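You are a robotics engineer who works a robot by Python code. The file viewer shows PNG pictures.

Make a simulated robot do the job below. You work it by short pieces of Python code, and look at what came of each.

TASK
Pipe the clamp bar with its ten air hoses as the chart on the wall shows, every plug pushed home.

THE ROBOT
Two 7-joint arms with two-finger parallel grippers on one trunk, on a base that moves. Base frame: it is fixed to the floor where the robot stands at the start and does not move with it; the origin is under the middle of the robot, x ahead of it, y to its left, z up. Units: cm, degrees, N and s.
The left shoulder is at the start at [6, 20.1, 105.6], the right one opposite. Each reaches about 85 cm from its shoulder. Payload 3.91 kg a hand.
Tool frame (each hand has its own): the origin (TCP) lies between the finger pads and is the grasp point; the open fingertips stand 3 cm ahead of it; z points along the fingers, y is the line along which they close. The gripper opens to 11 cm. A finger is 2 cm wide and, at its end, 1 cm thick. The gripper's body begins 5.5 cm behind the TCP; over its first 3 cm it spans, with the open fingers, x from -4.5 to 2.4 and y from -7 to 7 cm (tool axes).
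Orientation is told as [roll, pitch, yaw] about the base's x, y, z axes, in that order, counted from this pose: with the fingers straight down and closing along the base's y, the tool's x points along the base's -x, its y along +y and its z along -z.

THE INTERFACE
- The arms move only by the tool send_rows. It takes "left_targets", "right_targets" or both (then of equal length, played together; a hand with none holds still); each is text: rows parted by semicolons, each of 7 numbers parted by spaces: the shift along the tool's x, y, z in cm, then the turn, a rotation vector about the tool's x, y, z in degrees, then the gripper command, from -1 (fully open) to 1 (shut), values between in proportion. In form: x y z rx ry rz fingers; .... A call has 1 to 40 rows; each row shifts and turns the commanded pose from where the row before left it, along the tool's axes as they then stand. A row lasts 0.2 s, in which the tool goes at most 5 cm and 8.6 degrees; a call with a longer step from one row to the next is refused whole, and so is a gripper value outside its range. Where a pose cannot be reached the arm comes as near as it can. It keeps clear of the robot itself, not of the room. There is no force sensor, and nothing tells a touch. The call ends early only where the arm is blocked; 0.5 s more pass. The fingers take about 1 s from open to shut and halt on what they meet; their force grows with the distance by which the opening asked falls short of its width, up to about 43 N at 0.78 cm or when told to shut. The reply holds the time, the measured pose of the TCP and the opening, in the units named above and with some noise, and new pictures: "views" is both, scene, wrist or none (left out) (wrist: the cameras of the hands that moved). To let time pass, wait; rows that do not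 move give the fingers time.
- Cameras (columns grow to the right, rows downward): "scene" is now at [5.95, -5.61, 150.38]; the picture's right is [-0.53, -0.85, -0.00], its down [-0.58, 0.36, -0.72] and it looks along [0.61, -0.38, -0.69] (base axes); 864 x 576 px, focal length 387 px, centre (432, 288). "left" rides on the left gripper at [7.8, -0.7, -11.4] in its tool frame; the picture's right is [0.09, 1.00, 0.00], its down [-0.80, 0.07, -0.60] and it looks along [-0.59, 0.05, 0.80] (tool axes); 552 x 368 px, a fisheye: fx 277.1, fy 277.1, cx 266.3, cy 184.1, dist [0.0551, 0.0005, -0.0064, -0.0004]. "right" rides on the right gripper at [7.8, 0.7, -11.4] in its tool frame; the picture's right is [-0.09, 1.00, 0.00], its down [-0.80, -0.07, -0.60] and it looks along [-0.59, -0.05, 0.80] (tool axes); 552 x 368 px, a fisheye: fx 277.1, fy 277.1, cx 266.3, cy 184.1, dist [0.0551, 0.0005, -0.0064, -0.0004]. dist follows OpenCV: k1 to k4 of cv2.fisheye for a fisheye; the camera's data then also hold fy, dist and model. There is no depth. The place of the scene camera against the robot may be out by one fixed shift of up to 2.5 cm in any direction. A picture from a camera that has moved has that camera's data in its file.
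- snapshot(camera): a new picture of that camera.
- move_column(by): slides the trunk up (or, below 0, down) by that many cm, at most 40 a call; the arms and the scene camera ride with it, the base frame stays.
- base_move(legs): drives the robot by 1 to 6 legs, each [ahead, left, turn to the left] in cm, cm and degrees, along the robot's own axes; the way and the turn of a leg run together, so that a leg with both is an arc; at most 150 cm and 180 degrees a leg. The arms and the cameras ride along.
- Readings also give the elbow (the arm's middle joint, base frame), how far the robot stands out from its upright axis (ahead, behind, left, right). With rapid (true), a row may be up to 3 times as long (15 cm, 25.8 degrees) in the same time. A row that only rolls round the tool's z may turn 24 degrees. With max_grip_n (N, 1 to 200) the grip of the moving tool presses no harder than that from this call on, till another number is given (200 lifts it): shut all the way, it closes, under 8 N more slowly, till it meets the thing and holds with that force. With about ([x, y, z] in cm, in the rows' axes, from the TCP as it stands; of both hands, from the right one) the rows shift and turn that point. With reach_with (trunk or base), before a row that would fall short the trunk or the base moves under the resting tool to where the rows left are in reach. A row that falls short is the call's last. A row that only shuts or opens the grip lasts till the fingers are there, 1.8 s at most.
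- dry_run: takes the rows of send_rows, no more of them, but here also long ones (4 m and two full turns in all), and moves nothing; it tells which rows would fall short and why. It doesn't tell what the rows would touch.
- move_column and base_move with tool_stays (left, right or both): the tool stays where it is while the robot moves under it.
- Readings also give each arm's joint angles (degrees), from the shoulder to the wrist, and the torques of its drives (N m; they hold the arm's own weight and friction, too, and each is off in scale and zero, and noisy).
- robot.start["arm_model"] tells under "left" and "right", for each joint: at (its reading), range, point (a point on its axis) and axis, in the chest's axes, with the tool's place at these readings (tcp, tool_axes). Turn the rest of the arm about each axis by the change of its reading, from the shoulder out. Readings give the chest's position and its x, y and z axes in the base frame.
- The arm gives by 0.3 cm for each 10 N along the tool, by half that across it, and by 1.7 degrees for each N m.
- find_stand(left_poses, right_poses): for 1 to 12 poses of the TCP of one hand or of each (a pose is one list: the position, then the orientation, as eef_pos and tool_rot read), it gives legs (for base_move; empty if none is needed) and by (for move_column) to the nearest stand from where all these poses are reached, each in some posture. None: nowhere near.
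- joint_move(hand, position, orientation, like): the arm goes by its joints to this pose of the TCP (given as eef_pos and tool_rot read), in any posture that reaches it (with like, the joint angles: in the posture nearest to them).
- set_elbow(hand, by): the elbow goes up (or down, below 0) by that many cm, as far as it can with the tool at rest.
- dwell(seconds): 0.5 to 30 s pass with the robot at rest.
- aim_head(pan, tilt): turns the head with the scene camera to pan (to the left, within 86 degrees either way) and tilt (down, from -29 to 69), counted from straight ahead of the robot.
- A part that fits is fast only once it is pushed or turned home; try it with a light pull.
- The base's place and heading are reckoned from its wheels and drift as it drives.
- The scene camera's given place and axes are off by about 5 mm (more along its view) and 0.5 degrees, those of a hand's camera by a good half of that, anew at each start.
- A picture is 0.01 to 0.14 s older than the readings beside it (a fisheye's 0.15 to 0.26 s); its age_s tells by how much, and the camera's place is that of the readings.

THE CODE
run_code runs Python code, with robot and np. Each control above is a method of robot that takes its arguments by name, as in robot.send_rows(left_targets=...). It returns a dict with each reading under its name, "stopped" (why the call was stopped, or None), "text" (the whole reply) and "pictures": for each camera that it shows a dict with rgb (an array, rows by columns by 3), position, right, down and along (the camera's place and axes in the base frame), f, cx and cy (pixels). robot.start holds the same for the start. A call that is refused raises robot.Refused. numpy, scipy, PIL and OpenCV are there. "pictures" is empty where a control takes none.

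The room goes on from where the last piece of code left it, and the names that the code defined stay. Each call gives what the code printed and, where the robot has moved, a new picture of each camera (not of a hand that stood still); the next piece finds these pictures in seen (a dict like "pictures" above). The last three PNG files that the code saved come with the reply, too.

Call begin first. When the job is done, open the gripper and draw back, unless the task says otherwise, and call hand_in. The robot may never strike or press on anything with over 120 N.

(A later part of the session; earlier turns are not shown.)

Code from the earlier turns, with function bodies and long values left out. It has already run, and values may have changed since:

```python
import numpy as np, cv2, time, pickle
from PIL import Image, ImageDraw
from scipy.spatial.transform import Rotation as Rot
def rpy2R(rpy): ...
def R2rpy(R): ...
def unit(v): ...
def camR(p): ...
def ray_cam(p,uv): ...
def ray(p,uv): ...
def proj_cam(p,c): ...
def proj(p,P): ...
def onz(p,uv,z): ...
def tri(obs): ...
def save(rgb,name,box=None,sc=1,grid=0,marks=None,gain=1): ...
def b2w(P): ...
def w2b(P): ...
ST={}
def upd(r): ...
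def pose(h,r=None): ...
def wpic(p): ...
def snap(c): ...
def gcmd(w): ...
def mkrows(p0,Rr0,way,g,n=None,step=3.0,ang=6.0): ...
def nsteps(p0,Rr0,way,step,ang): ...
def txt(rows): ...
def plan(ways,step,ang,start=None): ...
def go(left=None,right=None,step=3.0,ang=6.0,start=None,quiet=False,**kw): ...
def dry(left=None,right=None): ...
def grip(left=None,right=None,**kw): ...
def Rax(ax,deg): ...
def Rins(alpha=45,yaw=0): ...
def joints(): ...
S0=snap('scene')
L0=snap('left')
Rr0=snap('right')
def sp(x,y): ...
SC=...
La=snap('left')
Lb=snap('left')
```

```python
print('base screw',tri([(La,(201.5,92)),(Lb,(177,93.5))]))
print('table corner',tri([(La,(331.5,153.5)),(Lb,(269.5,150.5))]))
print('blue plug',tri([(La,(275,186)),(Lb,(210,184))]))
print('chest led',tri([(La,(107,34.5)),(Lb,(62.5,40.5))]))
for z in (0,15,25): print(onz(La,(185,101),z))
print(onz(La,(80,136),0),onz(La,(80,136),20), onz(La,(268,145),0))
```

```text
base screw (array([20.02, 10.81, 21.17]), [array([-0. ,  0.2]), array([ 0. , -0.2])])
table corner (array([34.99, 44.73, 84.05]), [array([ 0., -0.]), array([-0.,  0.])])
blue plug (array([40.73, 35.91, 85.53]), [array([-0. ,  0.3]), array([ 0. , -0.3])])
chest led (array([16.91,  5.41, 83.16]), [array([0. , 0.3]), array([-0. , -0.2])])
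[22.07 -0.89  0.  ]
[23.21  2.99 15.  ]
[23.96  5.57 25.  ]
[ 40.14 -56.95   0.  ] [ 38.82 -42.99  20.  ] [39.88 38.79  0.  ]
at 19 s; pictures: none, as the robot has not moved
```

```python
go(left=([42,28,114],Rins(30)),right=([42,-28,114],Rins(30)))
r=upd(robot.base_move(legs=[[8,2,0]]))
print(r['text']); print(pose('left'),pose('right'))
```

```text
left at [ 41.97  27.96 114.05] err [-0.03 -0.04  0.05] rot err [-0.09 -0.1  -0.25] open 11.01
right at [ 41.99 -27.95 114.  ] err [-0.01  0.05 -0.  ] rot err [-0.35 -0.2  -0.2 ] open 11.03
clock: 23.2
left_eef_pos: [65.53, -19.19, 113.99]
left_tool_rot: [-0.1, -29.9, -20.0]
left_opening: 11.01
left_joint angles: [-18.4, -8.4, -12.5, 109.5, -28.0, 52.0, 12.3]
left_joint torques: [-1.51, -2.58, 2.52, -6.8, -0.01, -0.54, -0.06]
left_elbow: [28.8, -0.2, 136.33]
right_eef_pos: [46.44, -71.87, 113.79]
right_tool_rot: [-0.3, -30.1, -19.9]
right_opening: 11.03
right_joint angles: [14.4, -8.6, 15.3, 109.7, -21.4, 49.4, 5.8]
right_joint torques: [-1.45, -5.39, 2.35, -6.37, -0.09, -0.48, -0.06]
right_elbow: [6.76, -59.71, 137.69]
trunk travel left (down, up): [-50.0, 9.0]
robot x, y, heading: [16.1, -30.7, -20.0]
stands out: [44.5, 28.7, 39.8, 36.5]
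chest position: [16.46, -30.97, 105.59]
chest axes: [[0.9401, -0.3408, -0.0013], [0.3408, 0.9401, -0.0001], [0.0013, -0.0004, 1.0]]
head pan, tilt: [-0.1, 42.1]
(array([ 49.99,  29.91, 113.99]), array([[-0.87,  0.  ,  0.5 ],
       [ 0.  ,  1.  , -0.  ],
       [-0.5 , -0.  , -0.87]])) (array([ 50.07, -26.12, 113.79]), array([[-0.87,  0.  ,  0.5 ],
       [-0.  ,  1.  , -0.  ],
       [-0.5 , -0.  , -0.87]]))
at 23 s; pictures: scene, right, left
```

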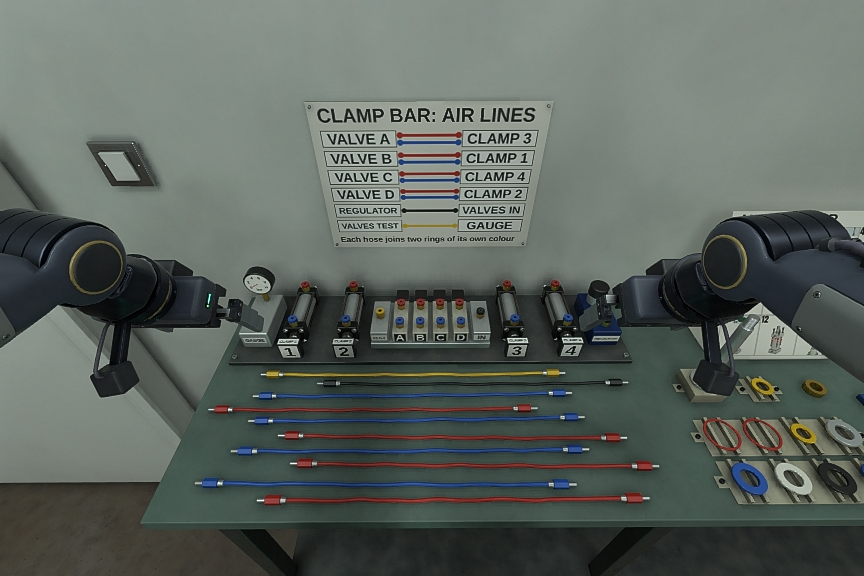

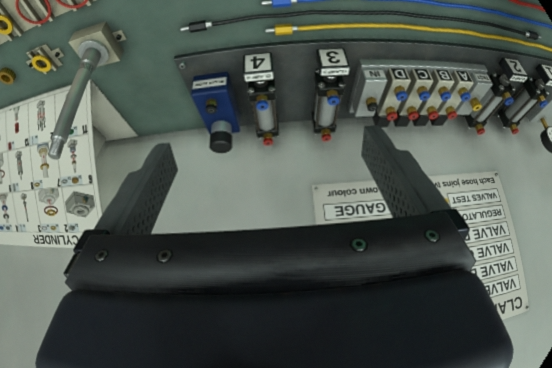

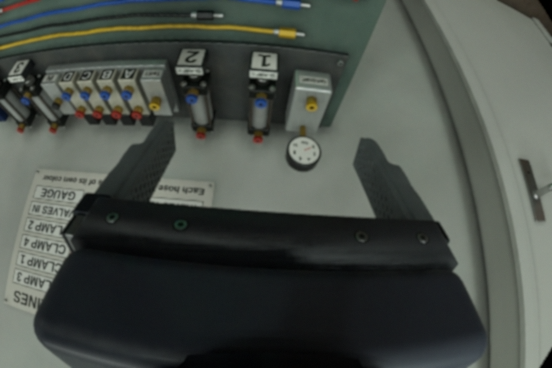

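```python
V=[]
def view(h,tag=''):
    q=snap(h); q['tag']=tag; V.append(q); return q
def settle(t=0.5): upd(robot.dwell(seconds=t))
go(left=([66,26,103],Rins(25)),right=([66,-21,103],Rins(25))); settle()
a=view('left');b=view('right')
joints()
def flip(q): return q['rgb'][::-1,::-1]
save(flip(a),'a.png',(76,130,476,368),3.5); save(flip(b),'b.png',(76,130,476,368),3.5)
```

```text
left at [ 65.95  25.95 103.01] err [-0.05 -0.05  0.01] rot err [-0.  -0.   0.2] open 11.01
right at [ 66.14 -21.13 103.21] err [ 0.14 -0.13  0.21] rot err [ 0.09 -0.2  -0.16] open 11.03
left [-12.4, 27.4, -13.3, 89.2, -20.0, 40.1, 10.0] elbow [ 29.05  29.35 135.14]
right [7.4, 27.6, 15.2, 89.2, -39.7, 45.5, 24.2] elbow [ 29.24 -30.1  133.09]
at 26 s; pictures: scene, right, left, a.png, b.png
```

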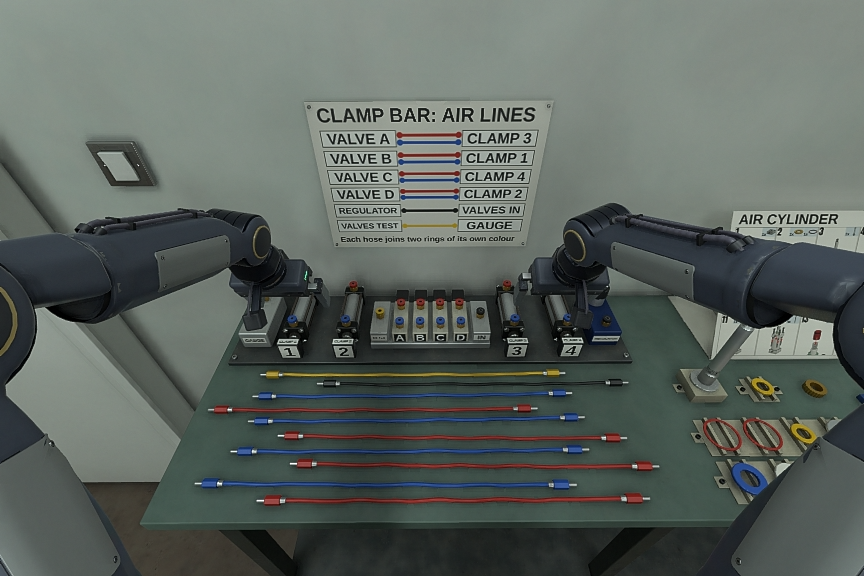

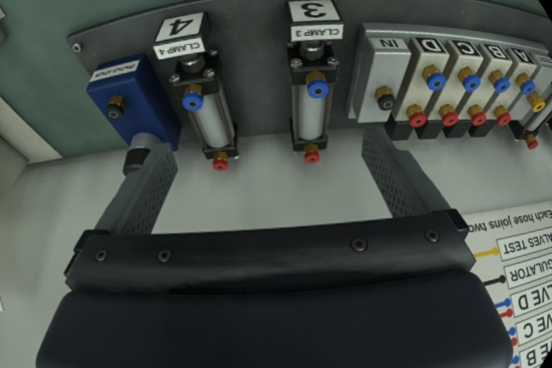

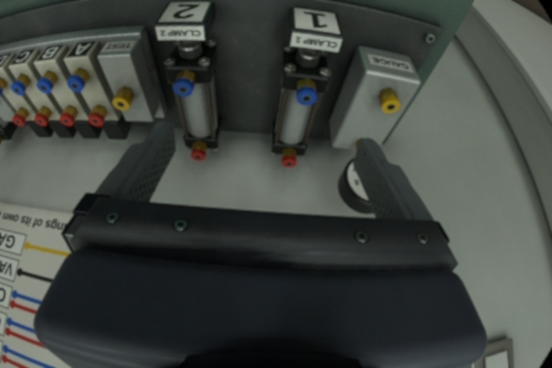

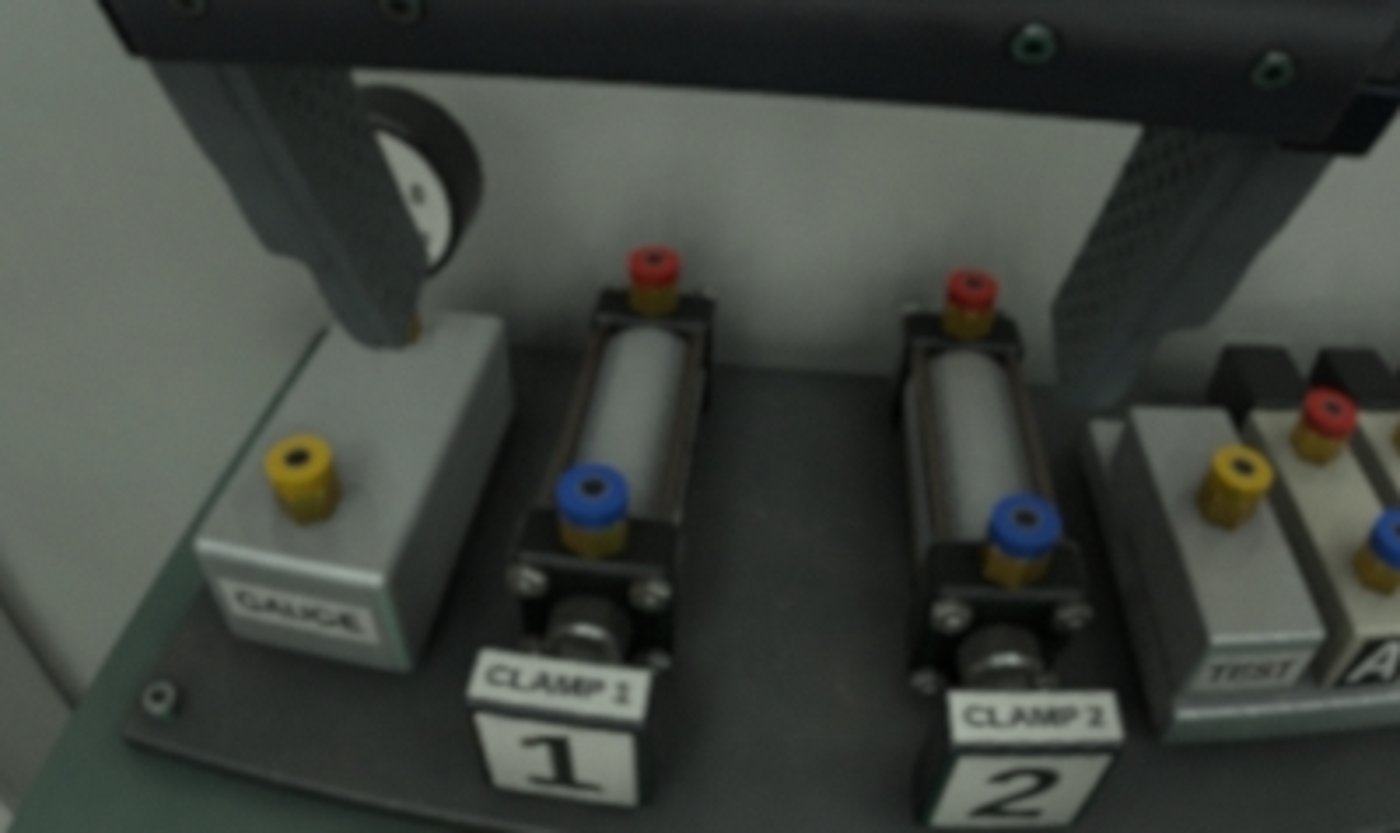

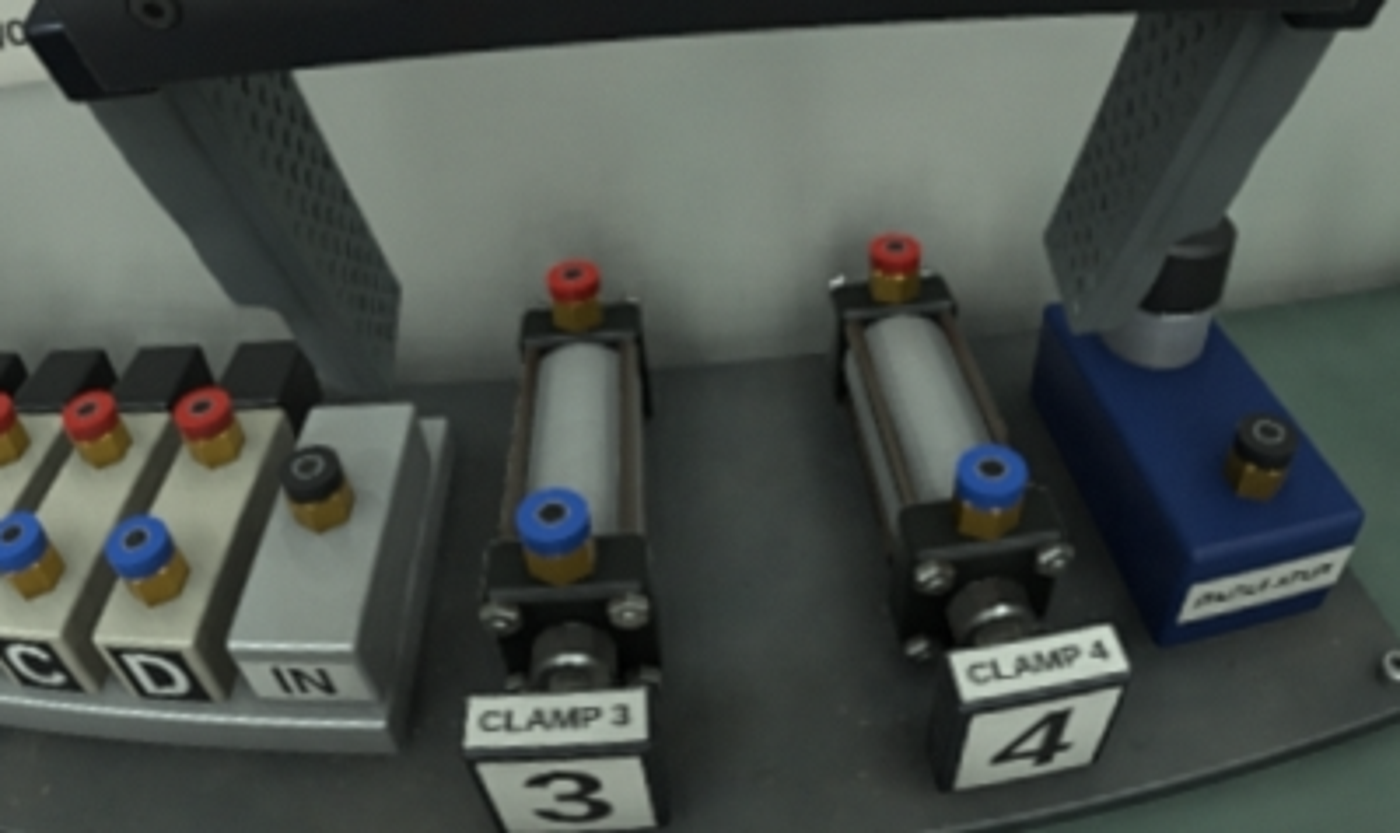

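```python
def look(T,R,d=10.5): return (np.array(T,float)-R@np.array([0.5,0,d]),R)
seq=[(28,-3,45,0),(24,-6,35,28),(20,-10,10,28),(15,-15,0,0),(10,-20,10,-28),(7,-24,35,-28),(2,-28,45,0),(2,-28,15,0),(14,-16,45,0),(24,-4,20,-20),(31,3,20,0),(31,3,40,20),(33,8,40,0)]
pl=[]
for yl,yr,al,yw in seq:
    R=Rins(al,yw); pl.append((look([76,yl,91],R),look([76,yr,91],R)))
    print(pl[-1][0][0],pl[-1][1][0])
st={h:pose(h) for h in('left','right')}
print(dry(left=[p[0] for p in pl],right=[p[1] for p in pl]))
```

```text
[68.93 28.   98.78] [68.93 -3.   98.78]
[71.04 21.36 99.89] [71.04 -8.64 99.89]
[ 74.82  19.38 101.43] [ 74.82 -10.62 101.43]
[ 76.5  15.  101.5] [ 76.5 -15.  101.5]
[ 74.82  10.62 101.43] [ 74.82 -19.38 101.43]
[71.04  9.64 99.89] [ 71.04 -21.36  99.89]
[68.93  2.   98.78] [ 68.93 -28.    98.78]
[ 73.77   2.   101.27] [ 73.77 -28.   101.27]
[68.93 14.   98.78] [ 68.93 -16.    98.78]
[ 73.07  25.07 101.04] [ 73.07  -2.93 101.04]
[ 72.88  31.   101.04] [ 72.88   3.   101.04]
[70.02 28.82 99.36] [70.02  0.82 99.36]
[69.63 33.   99.36] [69.63  8.   99.36]
every row is in reach
at 26 s; pictures: scene
```

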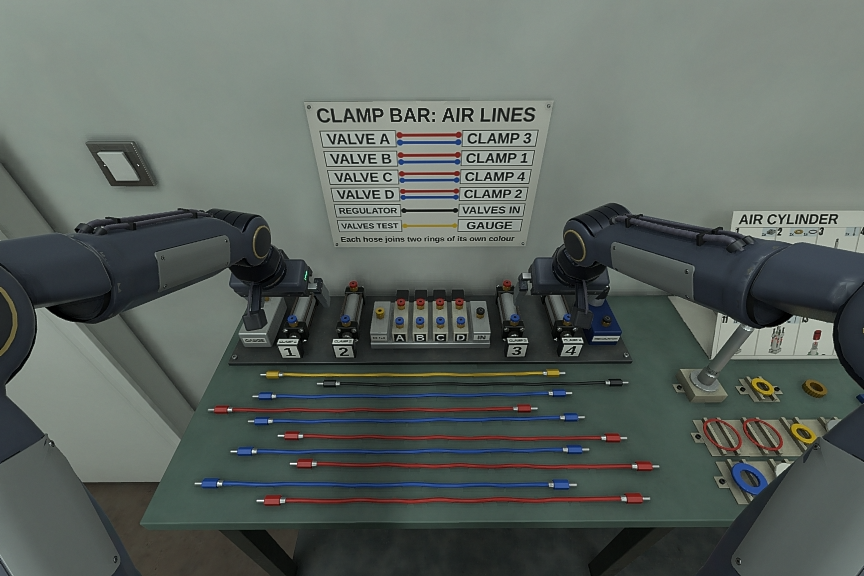

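```python
def fp(x,y,x0=76,y0=130,sc=3.5): return (551-(x0+(x+.5)/sc-.5),367-(y0+(y+.5)/sc-.5))
print('G',tri([(L0,(270.3,132.5)),(a,fp(296,458))]))
print('1b',tri([(L0,(222,129.5)),(a,fp(593,487))]))
print('1r',tri([(L0,(226,160)),(a,fp(654,260))]))
print('4b',tri([(Rr0,(320.5,119.5)),(b,fp(991,468))]))
print('4r',tri([(Rr0,(315.5,151.5)),(b,fp(895,247))]))
print('I',tri([(Rr0,(413,122)),(b,fp(307,467))]))
print('dial',tri([(L0,(266,172)),(S0,sp(148,76))]))
print('knob',tri([(Rr0,(276,155)),(S0,sp(1296,83))]))
```

```text
G (array([70.74, 37.57, 91.63]), [array([0., 0.]), array([-0. , -0.1])])
1b (array([71.45, 29.44, 91.29]), [array([0.2, 0.3]), array([-0.3, -0.6])])
1r (array([82.56, 29.49, 91.17]), [array([0.1, 0.4]), array([-0.2, -0.7])])
4b (array([ 71.17, -27.68,  92.08]), [array([-0.5,  1.4]), array([ 0.8, -2.8])])
4r (array([ 82.02, -27.6 ,  92.13]), [array([-0.1,  1.2]), array([ 0.1, -2. ])])
I (array([75.  , -8.26, 90.47]), [array([-0.6,  0.4]), array([ 1. , -0.7])])
dial (array([74.21, 37.58, 97.78]), [array([1.2, 2.8]), array([1.3, 2. ])])
knob (array([ 81.44, -35.67,  92.22]), [array([ 0.2, -0.6]), array([ 0.2, -0.5])])
at 26 s; pictures: none, as the robot has not moved
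```

```python
seq=[(28,-3,45,0,74),(23,-7,35,28,76),(19,-11,10,28,76),(15,-15,0,0,75),(10,-20,10,-28,76),(7,-24,35,-28,76),(2,-28,45,0,75),(2,-28,15,0,74),(14,-16,45,0,77),(20,-8,20,-20,75),(31,3,20,0,69),(31,3,40,20,71),(35,8,40,0,71)]
for yl,yr,al,yw,x in seq:
    R=Rins(al,yw)
    if not go(left=look([x,yl,91.5],R),right=look([x,yr,91.5],R),quiet=True): break
    settle(); view('left'); view('right')
joints()
def sheet(qs,name,cols=3,box=(0,0,552,230),fl=True):
    ims=[]
    for q in qs:
        im=q['rgb'][box[1]:box[3],box[0]:box[2]]
        ims.append(im[::-1,::-1] if fl else im)
    while len(ims)%cols: ims.append(np.zeros_like(ims[0]))
    Image.fromarray(np.vstack([np.hstack(ims[i:i+cols]) for i in range(0,len(ims),cols)])).save(name)
sheet([q for q in V if q['cam']=='left'],'a.png'); sheet([q for q in V if q['cam']=='right'],'b.png')
```

```text
left [0.7, 22.3, -15.0, 102.2, -4.2, 12.7, -16.0] elbow [ 26.72  33.36 134.9 ]
right [-28.2, 48.1, 12.6, 88.3, -76.6, 46.5, 85.5] elbow [ 36.08 -14.52 130.99]
at 56 s; pictures: scene, right, left, a.png, b.png
```

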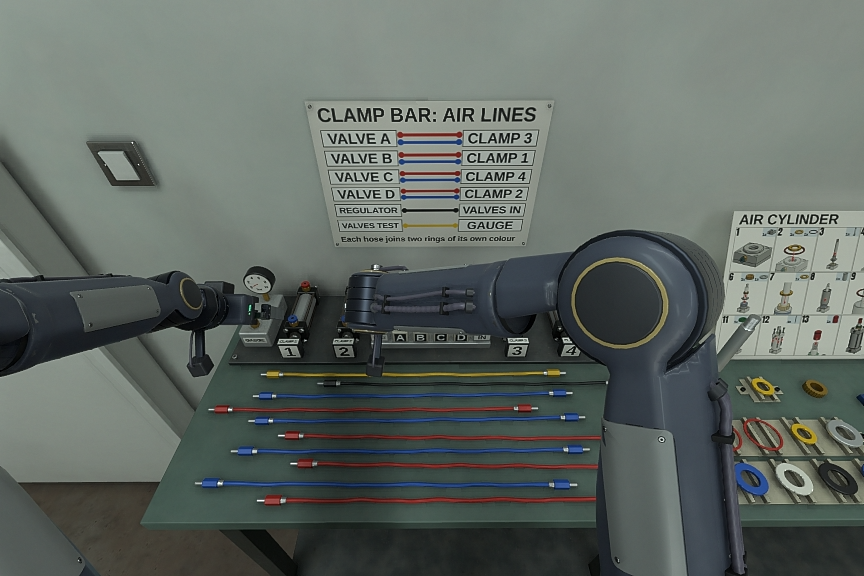

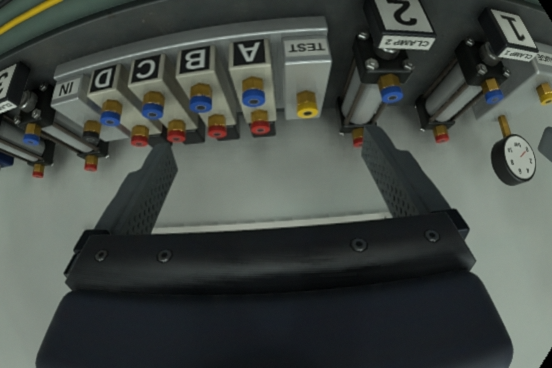

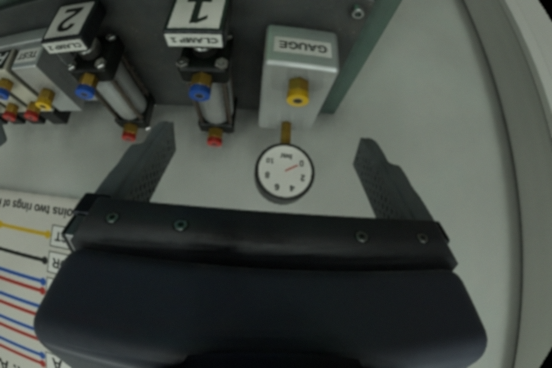

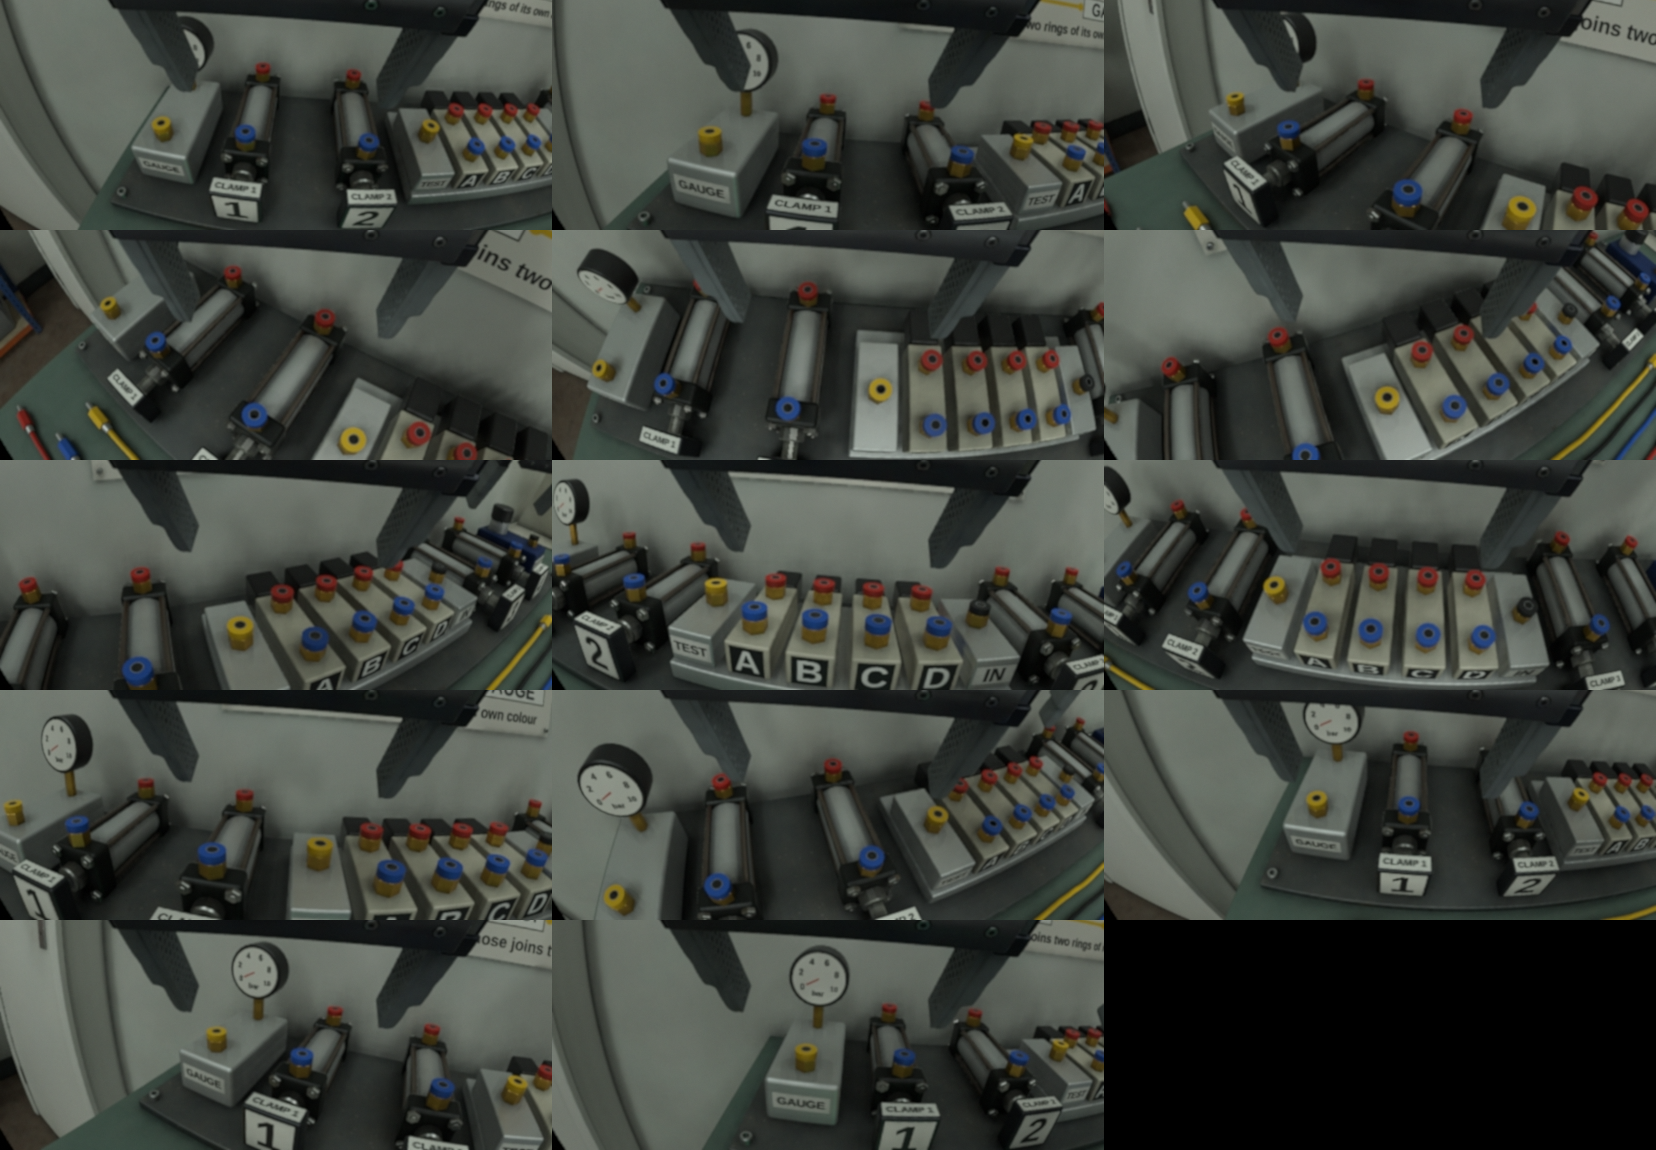

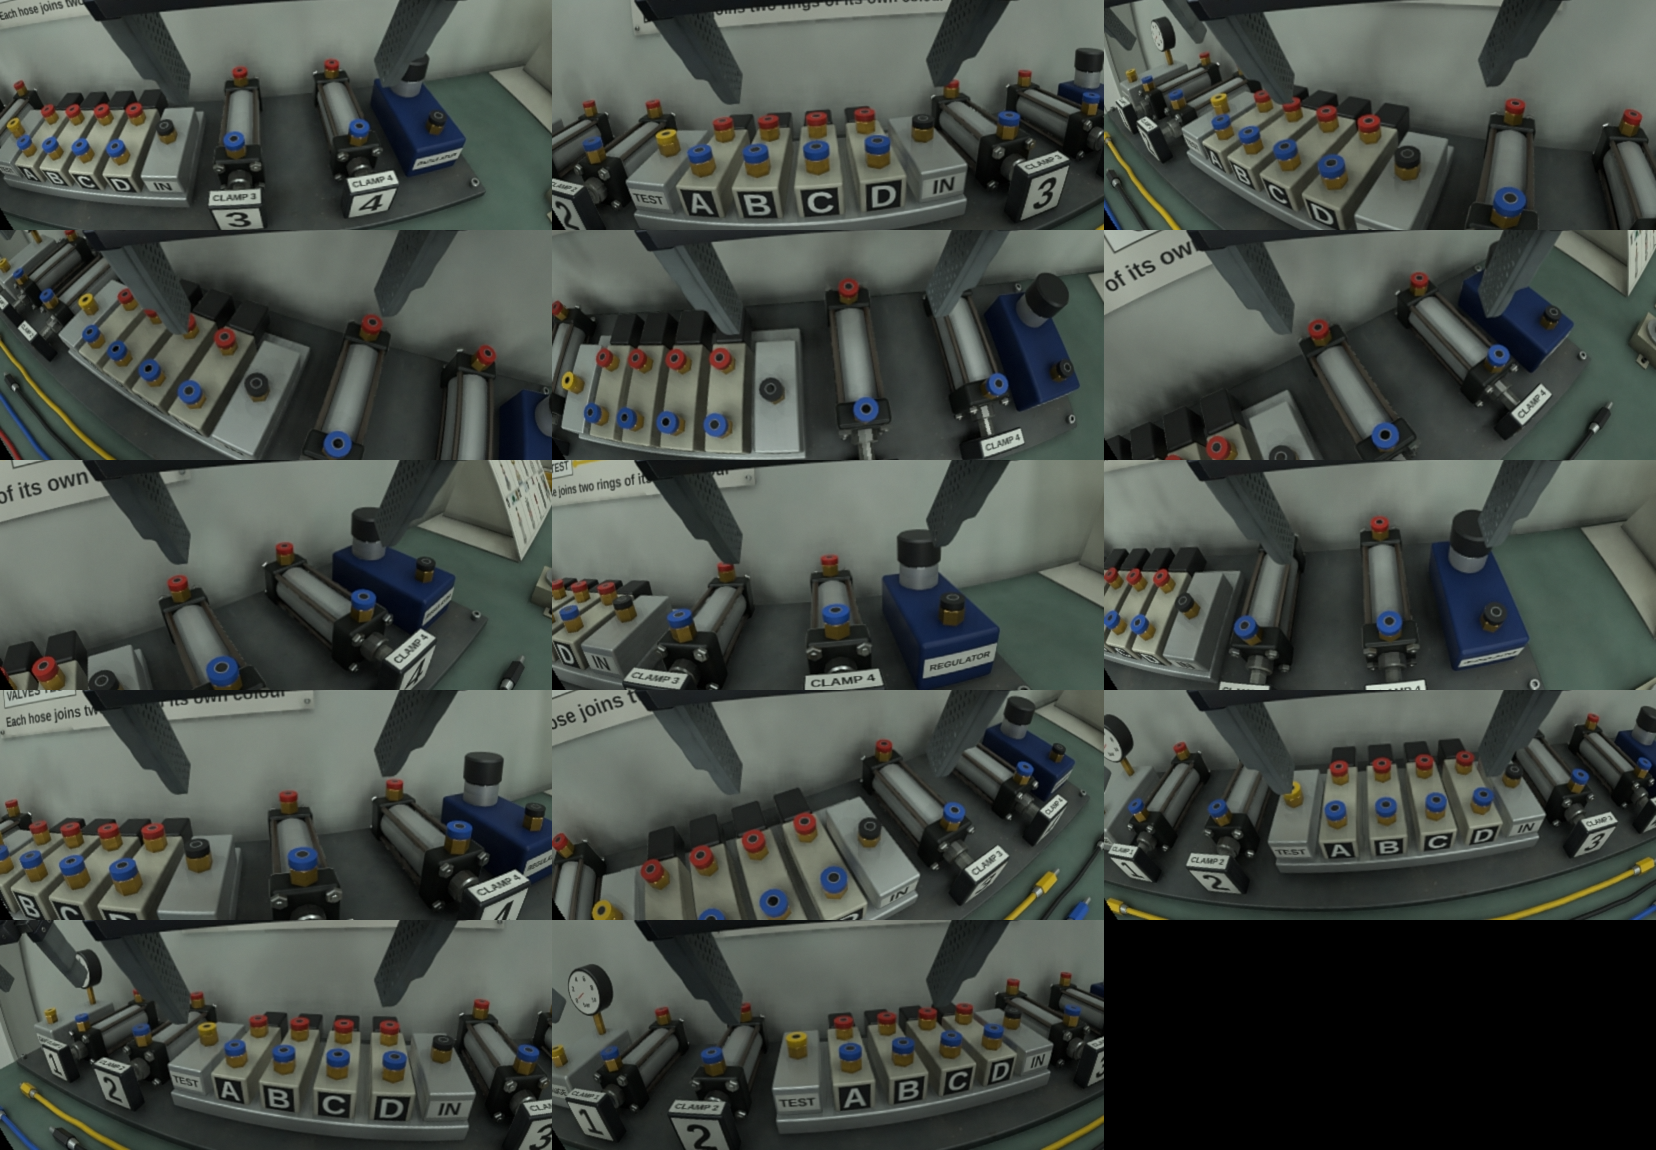

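```python
PORT={}
for k,xy in {'G':(296,458),'1b':(593,487),'1r':(654,260),'2r':(972,283),'2b':(1025,517),'T':(1243,466),'Ar':(1332,407)}.items(): PORT[k]=onz(a,fp(*xy),91.3)
for k,xy in {'I':(307,467),'Dr':(203,409),'Cr':(88,408),'Db':(138,542),'Cb':(13,538),'3r':(573,274),'3b':(552,512),'4r':(895,247),'4b':(991,468),'R':(1268,432)}.items(): PORT[k]=onz(b,fp(*xy),91.3)
PORT['Br']=(PORT['Ar']+PORT['Cr'])/2; PORT['Bb']=PORT['Br']+PORT['Cb']-PORT['Cr']; PORT['Ab']=PORT['Ar']+PORT['Cb']-PORT['Cr']
for k in PORT: print(k,PORT[k])
def col(k): return {'G':'y','T':'y','I':'k','R':'k'}.get(k,k[-1])
def chroma(im,c):
    im=im.astype(np.float32); R,G,B=im[...,0],im[...,1],im[...,2]
    return {'r':R-G,'b':B-R,'y':(R+G)/2-B,'k':(R+G+B)/3}[c]
def rect(q,P,half=1.8,res=0.04):
    g=np.arange(-half,half+1e-6,res); X,Y=np.meshgrid(g,g,indexing='ij')
    uv=proj(q,np.stack([P[0]+X,P[1]+Y,P[2]+0*X],-1)).astype(np.float32)
    return cv2.remap(q['rgb'],uv[...,0],uv[...,1],cv2.INTER_CUBIC),g
ims=[]
for k in ['Cb','Cr','T','I','3b','4r']:
    row=[]
    for q in V:
        uv=proj(q,PORT[k])
        if 10<uv[0]<540 and 10<uv[1]<190 and len(row)<16: row.append(rect(q,PORT[k])[0])
    while len(row)<16: row.append(np.zeros_like(row[0]))
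    ims.append(np.hstack(row))
save(np.vstack(ims),'a.png',gain=1.6)
```

```text
G [71.05 37.8  91.3 ]
1b [71.5  29.48 91.3 ]
1r [82.52 29.51 91.3 ]
2r [82.52 18.26 91.3 ]
2b [71.52 18.18 91.3 ]
T [73.64 11.11 91.3 ]
Ar [76.39  6.77 91.3 ]
I [74.24 -8.84 91.3 ]
Dr [77.01 -4.34 91.3 ]
Cr [77.15  0.28 91.3 ]
Db [71.23 -4.36 91.3 ]
Cb [71.15  0.13 91.3 ]
3r [ 83.63 -16.27  91.3 ]
3b [ 72.14 -16.3   91.3 ]
4r [ 83.75 -28.06  91.3 ]
4b [ 72.23 -28.17  91.3 ]
R [ 71.88 -36.81  91.3 ]
Br [76.77  3.52 91.3 ]
Bb [70.77  3.37 91.3 ]
Ab [70.39  6.62 91.3 ]
at 56 s; pictures: a.png
```

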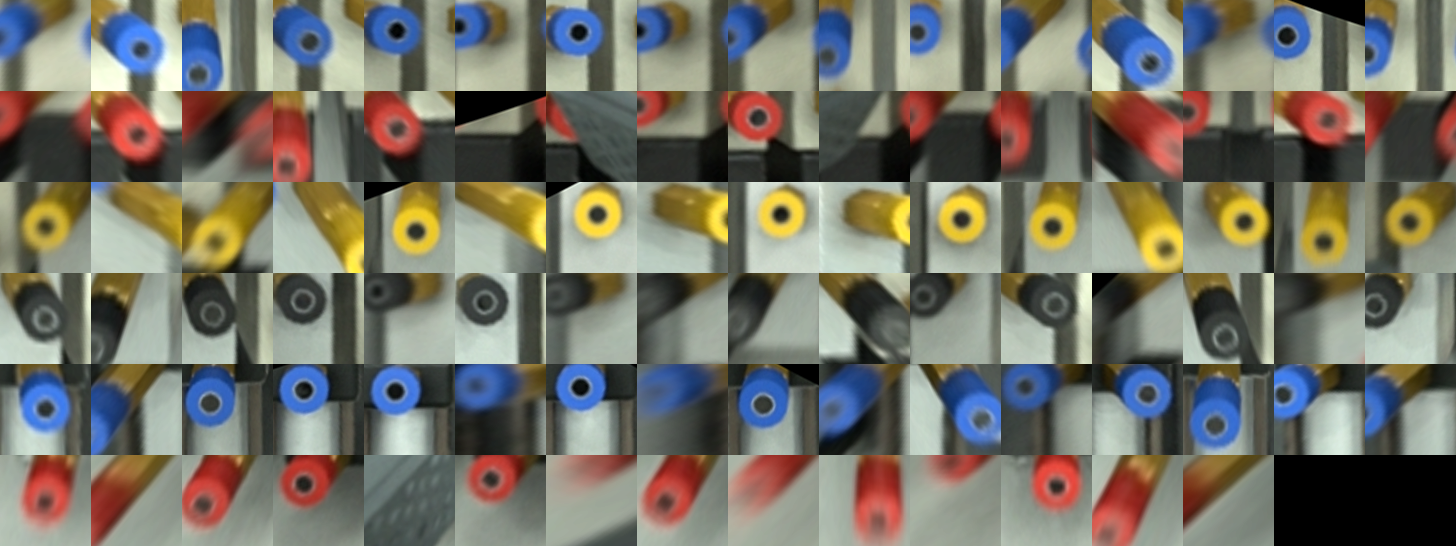

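```python
from scipy.optimize import least_squares
from scipy import ndimage as ndi
def detect(q,k,P,search=1.2,res=0.04):
    v=q['position']-P; d=np.linalg.norm(v); el=np.degrees(np.arcsin(v[2]/d))
    uv=proj(q,P)
    if not(12<uv[0]<540 and 10<uv[1]<195) or el<17 or d>36: return None
    c=col(k); rr=0.76
    im,g=rect(q,P,search+rr+0.04,res)
    ch=chroma(im,c)
    t=np.arange(-int(rr/res),int(rr/res)+1)*res; X,Y=np.meshgrid(t,t,indexing='ij'); r=np.hypot(X,Y)
    if c=='k': T=np.exp(-((r-0.38)/0.07)**2)-0.35*(r<0.3)
    elif c=='y': T=(r>0.33).astype(float)
    else: T=(r>0.42).astype(float)
    T=ndi.gaussian_filter(T,1.5)
    M=(r<(0.66 if c=='k' else rr)).astype(np.float32)
    s=cv2.matchTemplate(ch.astype(np.float32),T.astype(np.float32),cv2.TM_CCOEFF_NORMED,mask=M)
    s=np.nan_to_num(s,nan=0,posinf=0,neginf=0)
    if c!='k':
        amp=cv2.matchTemplate(ch.astype(np.float32),((r>0.5)&(r<rr)).astype(np.float32)/((r>0.5)&(r<rr)).sum(),cv2.TM_CCORR)
        s=s*(amp>max(30,0.8*amp.max()))
    i,j=np.unravel_index(np.argmax(s),s.shape)
    if i in(0,s.shape[0]-1) or j in(0,s.shape[1]-1): return None
    def sub(a,b,c): 
        den=a-2*b+c; return 0 if abs(den)<1e-9 else float(np.clip(0.5*(a-c)/den,-.5,.5))
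    o=len(t)//2
    x=g[0]+(i+o+sub(*s[i-1:i+2,j]))*res; y=g[0]+(j+o+sub(*s[i,j-1:j+2]))*res
    Q=P+np.array([x,y,0])
    return proj(q,Q),float(s[i,j]),el,d,Q
# nominal mounts
MT={}
for h in('left','right'):
    qs=[q for q in V if q['cam']==h]
    ts=np.array([q['R'].T@(q['position']-q['tcp']) for q in qs]); Rs=Rot.from_matrix([q['R'].T@camR(q) for q in qs])
    MT[h]=(ts.mean(0),Rs.mean().as_matrix())
    print(h,ts.mean(0),ts.std(0),np.degrees((Rs*Rs.mean().inv()).as_rotvec()).std(0))
def collect(Vs,search,thr=0.75,elmin=17):
    obs=[]
    for i,q in enumerate(Vs):
        for k in PORT:
            dd=detect(q,k,PORT[k],search)
            if dd and dd[1]>(0.45 if col(k)=='k' else thr) and dd[2]>elmin: obs.append((i,k,dd[0],dd[1],dd[2],dd[3]))
    return obs
for k in PORT:
    if k[0] in 'ABCDTI': PORT[k][2]=90.6
obs=collect(V,1.6,elmin=28)
for k in PORT:
    o=[(V[i],uv) for i,kk,uv,*_ in obs if kk==k]
    if len(o)>1:
        Pp,res=tri(o); e=np.linalg.norm(res,axis=1)
        o=[x for x,ee in zip(o,e) if ee<max(6,2*np.median(e))]
        Pp,res=tri(o); PORT[k]=Pp
        print(k,len(o),Pp,np.round(np.linalg.norm(res,axis=1),1))
```

```text
left [  7.84  -0.71 -11.36] [0.07 0.06 0.09] [0.07 0.06 0.07]
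right [  7.67   0.67 -11.39] [0.09 0.11 0.1 ] [0.1  0.11 0.04]
Traceback (most recent call last):
  File "code17", line 46, in <module>
    obs=collect(V,1.6,elmin=28)
  File "code17", line 41, in collect
    dd=detect(q,k,PORT[k],search)
  File "code17", line 20, in detect
    amp=cv2.matchTemplate(ch.astype(np.float32),((r>0.5)&(r<rr)).astype(np.float32)/((r>0.5)&(r<rr)).sum(),cv2.TM_CCORR)
cv2.error: OpenCV(4.12.0) /io/opencv/modules/imgproc/src/templmatch.cpp:1168: error: (-215:Assertion failed) (depth == CV_8U || depth == CV_32F) && type == _templ.type() && _img.dims() <= 2 in function 'matchTemplate'
at 56 s; pictures: none, as the robot has not moved
```

```python
def detect(q,k,P,search=1.2,res=0.04):
    v=q['position']-P; d=np.linalg.norm(v); el=np.degrees(np.arcsin(v[2]/d))
    uv=proj(q,P)
    if not(12<uv[0]<540 and 10<uv[1]<195) or el<17 or d>36: return None
    c=col(k); rr=0.76
    im,g=rect(q,P,search+rr+0.04,res)
    ch=chroma(im,c).astype(np.float32)
    t=np.arange(-int(rr/res),int(rr/res)+1)*res; X,Y=np.meshgrid(t,t,indexing='ij'); r=np.hypot(X,Y)
    if c=='k': T=np.exp(-((r-0.38)/0.07)**2)-0.35*(r<0.3)
    elif c=='y': T=(r>0.33).astype(float)
    else: T=(r>0.42).astype(float)
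    T=ndi.gaussian_filter(T,1.5)
    M=(r<(0.66 if c=='k' else rr)).astype(np.float32)
    s=cv2.matchTemplate(ch,T.astype(np.float32),cv2.TM_CCOEFF_NORMED,mask=M)
    s=np.nan_to_num(s,nan=0,posinf=0,neginf=0)
    if c!='k':
        A=((r>0.5)&(r<rr)); amp=cv2.matchTemplate(ch,(A/A.sum()).astype(np.float32),cv2.TM_CCORR)
        s=s*(amp>max(30,0.8*amp.max()))
    i,j=np.unravel_index(np.argmax(s),s.shape)
    if i in(0,s.shape[0]-1) or j in(0,s.shape[1]-1): return None
    def sub(a,b,c): 
        den=a-2*b+c; return 0 if abs(den)<1e-9 else float(np.clip(0.5*(a-c)/den,-.5,.5))
    o=len(t)//2
    x=g[0]+(i+o+sub(*s[i-1:i+2,j]))*res; y=g[0]+(j+o+sub(*s[i,j-1:j+2]))*res
    Q=P+np.array([x,y,0])
    return proj(q,Q),float(s[i,j]),el,d,Q
obs=collect(V,1.6,elmin=28)
for k in PORT:
    o=[(V[i],uv) for i,kk,uv,*_ in obs if kk==k]
    if len(o)>1:
        Pp,res=tri(o); e=np.linalg.norm(res,axis=1)
        o=[x for x,ee in zip(o,e) if ee<max(6,2*np.median(e))]
        Pp,res=tri(o); PORT[k]=Pp
        print(k,len(o),Pp,np.round(np.linalg.norm(res,axis=1),1))
```

```text
G 6 [70.39 37.35 92.03] [0.6 0.5 0.6 1.3 1.1 0. ]
1b 10 [70.87 29.38 91.96] [0.5 0.4 2.  1.  0.7 0.9 0.7 1.5 0.3 0.4]
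1r 3 [81.78 29.46 91.85] [1.  0.8 0.5]
2r 6 [81.71 18.39 91.89] [0.6 0.8 0.6 0.8 0.5 0.5]
2b 12 [70.87 18.4  92.07] [0.9 2.3 1.8 0.6 1.7 1.1 1.9 0.4 3.  3.7 1.9 3.4]
T 9 [73.08 11.47 91.8 ] [0.3 2.7 1.8 1.  0.9 0.4 0.3 0.5 1.6]
Ar 8 [75.7   7.25 91.98] [1.3 1.  1.9 0.6 0.7 1.1 1.9 3.3]
I 5 [73.14 -9.67 92.35] [1.7 3.  1.3 2.5 2. ]
Dr 9 [75.71 -5.33 92.44] [1.2 2.8 1.8 3.5 2.1 2.3 3.9 0.9 1.6]
Cr 4 [77.24  0.03 90.32] [ 6.3  5.5  6.7 12.9]
Db 7 [70.29 -5.38 92.41] [1.9 2.8 1.2 3.3 2.5 1.5 1.7]
Cb 7 [71.29  0.87 90.39] [5.2 6.  5.4 7.  8.7 6.1 2.5]
3r 7 [ 82.   -16.62  92.37] [1.3 2.1 1.3 2.2 1.2 1.6 1.7]
3b 10 [ 71.03 -16.65  92.35] [1.7 3.7 2.5 3.2 0.5 1.6 4.9 1.9 1.3 2.2]
4r 4 [ 81.94 -27.65  92.53] [0.6 1.8 0.5 0.8]
4b 7 [ 71.09 -27.72  92.45] [0.6 3.4 0.6 0.5 4.1 0.6 1.2]
R 5 [ 70.81 -35.91  92.42] [0.7 2.2 0.6 1.  1.5]
Br 9 [75.73  3.1  92.14] [1.5 1.5 1.7 4.1 0.8 2.9 3.1 1.  3.4]
Bb 7 [70.34  3.12 92.21] [1.  1.3 2.8 0.7 3.4 3.9 3.3]
Ab 5 [70.38  7.2  91.84] [0.6 1.  0.9 0.4 0.1]
at 56 s; pictures: none, as the robot has not moved
```

```python
PORT['Cr']=np.array([75.7,-1.1,92.2]); PORT['Cb']=np.array([70.3,-1.1,92.2])
obs=collect(V,1.2,elmin=20); print(len(obs))
keys=list(PORT)
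def campose(q,src,mt):
    if src=='cam': Rc,pc=camR(q),q['position']
    else: Rc,pc=q['R']@MT[q['cam']][1], q['tcp']+q['R']@MT[q['cam']][0]
    return Rc@Rot.from_rotvec(np.radians(mt[3:6])).as_matrix(), pc+Rc@mt[:3]
def BA(V,obs,src,perview=None,intr=False):
    nv=len(V); idx=np.array([o[0] for o in obs]); kk=np.array([keys.index(o[1]) for o in obs]); UV=np.array([o[2] for o in obs])
    def f(x):
        Pp=x[:60].reshape(20,3); m={'left':x[60:66],'right':x[66:72]}; out=np.zeros((len(obs),2))
        for i,q in enumerate(V):
            s=idx==i
            if not s.any(): continue
            Rc,pc=campose(q,src,m[q['cam']])
            if perview:
                e=x[78+6*i:84+6*i]; dR=Rot.from_rotvec(np.radians(e[3:])).as_matrix(); Rc=dR@Rc; pc=pc+e[:3]
            qq=q
            if intr:
                z=x[72:75] if q['cam']=='left' else x[75:78]
                qq=dict(q,f=q['f']+z[0],fy=q['fy']+z[0],cx=q['cx']+z[1],cy=q['cy']+z[2])
            out[s]=proj_cam(qq,(Pp[kk[s]]-pc)@Rc)-UV[s]
        ex=[x[72:78]*0.05]
        if perview: ex.append((x[78:].reshape(-1,6)/np.array([perview[0]]*3+[perview[1]]*3)).ravel()*0.25)
        return np.concatenate([out.ravel()]+ex)
    x0=np.concatenate([np.array([PORT[k] for k in keys]).ravel(),np.zeros(18+(6*nv if perview else 0))])
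    s=least_squares(f,x0,loss='soft_l1',f_scale=0.5)
    e=np.linalg.norm(s.fun[:2*len(obs)].reshape(-1,2),axis=1)
    print(src,perview,'median',np.median(e),'90%',np.percentile(e,90),'mounts',s.x[60:66],s.x[66:72],'intr',s.x[72:78])
    return s.x,e
x1,e1=BA(V,obs,'cam'); x2,e2=BA(V,obs,'tcp'); x3,e3=BA(V,obs,'cam',intr=True); x4,e4=BA(V,obs,'cam',(0.06,0.1)); x5,e5=BA(V,obs,'tcp',(0.06,0.1))
for i,k in enumerate(keys): print(k,x1[3*i:3*i+3],x4[3*i:3*i+3],x5[3*i:3*i+3])
print(x4[78:].reshape(-1,6).std(0),x5[78:].reshape(-1,6).std(0))
```

```text
232
cam None median 0.6969674725183803 90% 1.8817852282938794 mounts [ 0.11  0.1  -0.19 -0.4  -0.37 -0.28] [ 0.02 -0.45  0.41 -0.35 -0.16  0.22] intr [0. 0. 0. 0. 0. 0.]
tcp None median 0.6637304800518486 90% 1.5672457092314704 mounts [ 0.26  0.21 -0.22 -0.61 -0.27 -0.28] [ 0.09 -0.15  0.37 -0.12 -0.1   0.22] intr [0. 0. 0. 0. 0. 0.]
cam None median 0.6974737481069591 90% 1.841788363561188 mounts [ 0.13  0.09 -0.06 -0.53  0.03 -0.26] [ 0.02 -0.37  0.35 -0.82  0.01  0.28] intr [-1.46  2.13  0.58  0.44  0.83  3.1 ]
cam (0.06, 0.1) median 0.05796291910582613 90% 0.11371564604300553 mounts [ 0.09  0.2  -0.15 -0.27 -0.32 -0.29] [ 0.01 -0.42  0.4  -0.46 -0.16  0.3 ] intr [-0. -0.  0.  0. -0. -0.]
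tcp (0.06, 0.1) median 0.06342067401253475 90% 0.12290318299084312 mounts [ 0.19  0.26 -0.18 -0.23 -0.25 -0.27] [ 0.05 -0.38  0.37 -0.4  -0.12  0.3 ] intr [ 0. -0.  0. -0. -0. -0.]
G [70.5  37.33 92.14] [70.56 37.32 92.18] [70.54 37.49 92.21]
1b [70.94 29.34 92.14] [70.97 29.32 92.2 ] [70.97 29.48 92.22]
1r [81.86 29.41 92.05] [81.86 29.4  92.1 ] [81.87 29.56 92.13]
2r [81.79 18.32 92.16] [81.82 18.33 92.19] [81.84 18.47 92.2 ]
2b [70.97 18.32 92.14] [71.   18.32 92.21] [71.   18.45 92.23]
T [73.1  11.41 92.15] [73.12 11.43 92.21] [73.13 11.55 92.22]
Ar [75.81  7.1  92.14] [75.82  7.13 92.22] [75.84  7.24 92.22]
I [73.12 -9.78 92.18] [73.18 -9.76 92.2 ] [73.2 -9.7 92.2]
Dr [75.81 -5.47 92.18] [75.87 -5.45 92.21] [75.9  -5.38 92.2 ]
Cr [75.83 -1.26 92.15] [75.85 -1.25 92.21] [75.88 -1.17 92.21]
Db [70.44 -5.47 92.15] [70.47 -5.46 92.19] [70.48 -5.39 92.2 ]
Cb [70.43 -1.28 92.15] [70.46 -1.26 92.19] [70.47 -1.18 92.2 ]
3r [ 81.87 -16.64  92.14] [ 81.91 -16.64  92.2 ] [ 81.94 -16.59  92.2 ]
3b [ 71.02 -16.64  92.2 ] [ 71.1  -16.66  92.19] [ 71.12 -16.62  92.2 ]
4r [ 81.99 -27.69  92.03] [ 81.95 -27.66  92.18] [ 81.99 -27.62  92.18]
4b [ 71.07 -27.59  92.22] [ 71.13 -27.66  92.18] [ 71.15 -27.63  92.2 ]
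R [ 70.72 -35.59  92.21] [ 70.76 -35.66  92.18] [ 70.77 -35.64  92.2 ]
Br [75.82  2.92 92.17] [75.84  2.94 92.21] [75.87  3.03 92.21]
Bb [70.42  2.92 92.16] [70.45  2.94 92.2 ] [70.46  3.03 92.21]
Ab [70.41  7.11 92.15] [70.43  7.13 92.2 ] [70.44  7.24 92.21]
[0.05 0.04 0.05 0.04 0.04 0.03] [0.05 0.05 0.05 0.04 0.04 0.04]
at 56 s; pictures: none, as the robot has not moved
```

```python
for i,k in enumerate(keys): PORT[k]=(x4[3*i:3*i+3]+x5[3*i:3*i+3])/2
MC={'left':x5[60:66].copy(),'right':x5[66:72].copy()}
MOUNT={h:(MT[h][0]+MT[h][1]@MC[h][:3], MT[h][1]@Rot.from_rotvec(np.radians(MC[h][3:])).as_matrix()) for h in MC}
print(MOUNT)
def setcam(q,Rc,pc):
    q['position']=np.array(pc); q['right'],q['down'],q['along']=Rc[:,0].copy(),Rc[:,1].copy(),Rc[:,2].copy(); return q
def hsnap(h):
    q=snap(h); q['raw']=(camR(q),q['position'].copy())
    return setcam(q,q['R']@MOUNT[h][1],q['tcp']+q['R']@MOUNT[h][0])
def Rplug(a,n,al=45):
    a=unit(a); n=unit(np.array(n,float)-a*np.dot(n,a)); s,c=np.sin(np.radians(al)),np.cos(np.radians(al))
    x=s*a+c*n; z=c*a-s*n; return np.array([x,np.cross(z,x),z]).T
print(Rplug([0,0,-1],[-1,0,0]))
RL=Rplug([0,1,0],[0,0,1]); RR=Rplug([0,-1,0],[0,0,1])
go(left=([56,28,108],Rins(30)),right=([56,-12,108],Rins(30)))
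go(left=([50,30,106],Rins(25)),right=([50,-26,106],Rins(25)))
joints()
print(dry(left=[([40,28,100],RL),([39,28,86],RL)],right=[([40,-30,100],RR),([39,-30,86],RR)]))
```

```text
{'left': (array([  7.76,  -0.51, -11.66]), array([[ 0.09, -0.8 , -0.6 ],
       [ 1.  ,  0.08,  0.05],
       [ 0.01, -0.6 ,  0.8 ]])), 'right': (array([  7.75,   0.73, -10.87]), array([[-0.09, -0.8 , -0.6 ],
       [ 1.  , -0.08, -0.05],
       [-0.  , -0.6 ,  0.8 ]]))}
[[-0.71  0.    0.71]
 [ 0.    1.    0.  ]
 [-0.71  0.   -0.71]]
left at [ 55.87  27.86 108.13] err [-0.13 -0.14  0.13] rot err [ 0.43 -0.1   0.05] open 11.01
right at [ 56.08 -12.18 108.05] err [ 0.08 -0.18  0.05] rot err [ 0.17  0.1  -0.  ] open 11.03
left at [ 50.07  30.04 105.83] err [ 0.07  0.04 -0.17] rot err [-0.09  0.   -0.14] open 11.01
right at [ 49.83 -25.98 106.04] err [-0.17  0.02  0.04] rot err [ 0.09 -0.1  -0.26] open 11.03
left [-29.8, -1.5, -30.8, 116.6, -28.3, 41.2, 11.7] elbow [ 12.88  34.61 137.18]
right [11.7, -2.0, 9.1, 116.7, -25.9, 41.0, 9.4] elbow [ 12.6  -29.51 137.64]
every row is in reach
at 60 s; pictures: scene, right, left
```

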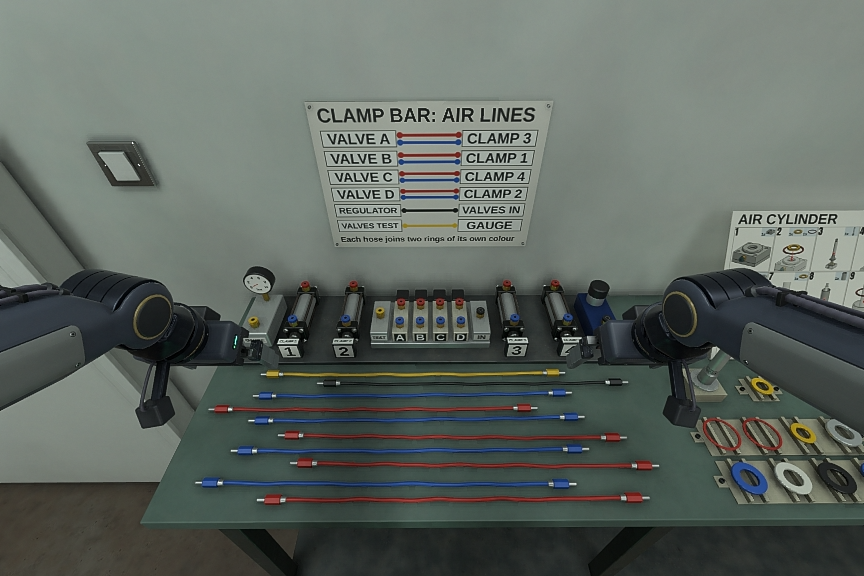

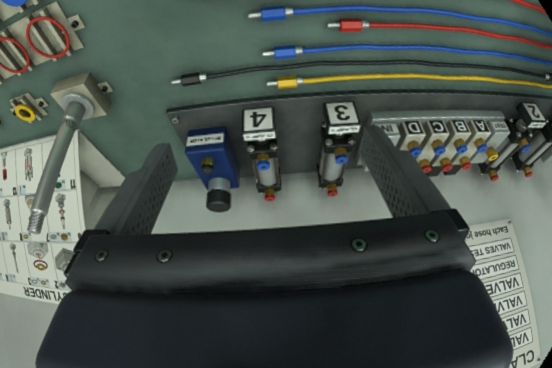

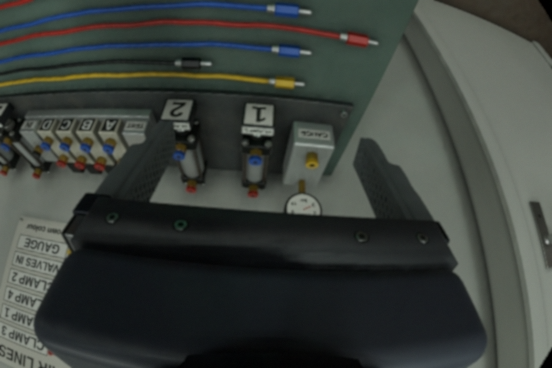

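```python
go(left=([42,28,100],RL),right=([42,-30,100],RR)); settle(); joints()
W1={h:[hsnap(h)] for h in('left','right')}
```

```text
left at [ 41.91  27.91 100.07] err [-0.09 -0.09  0.07] rot err [-0.  -0.   0.1] open 11.01
right at [ 42.21 -30.12 100.15] err [ 0.21 -0.12  0.15] rot err [0.  0.  0.1] open 11.03
left [-41.4, 23.7, -22.5, 123.6, -53.6, 74.2, -36.4] elbow [ 24.24  24.47 137.5 ]
right [4.3, 17.0, 16.9, 126.2, -68.8, 80.8, -36.2] elbow [ 23.54 -29.52 135.96]
at 64 s; pictures: scene, right, left
```

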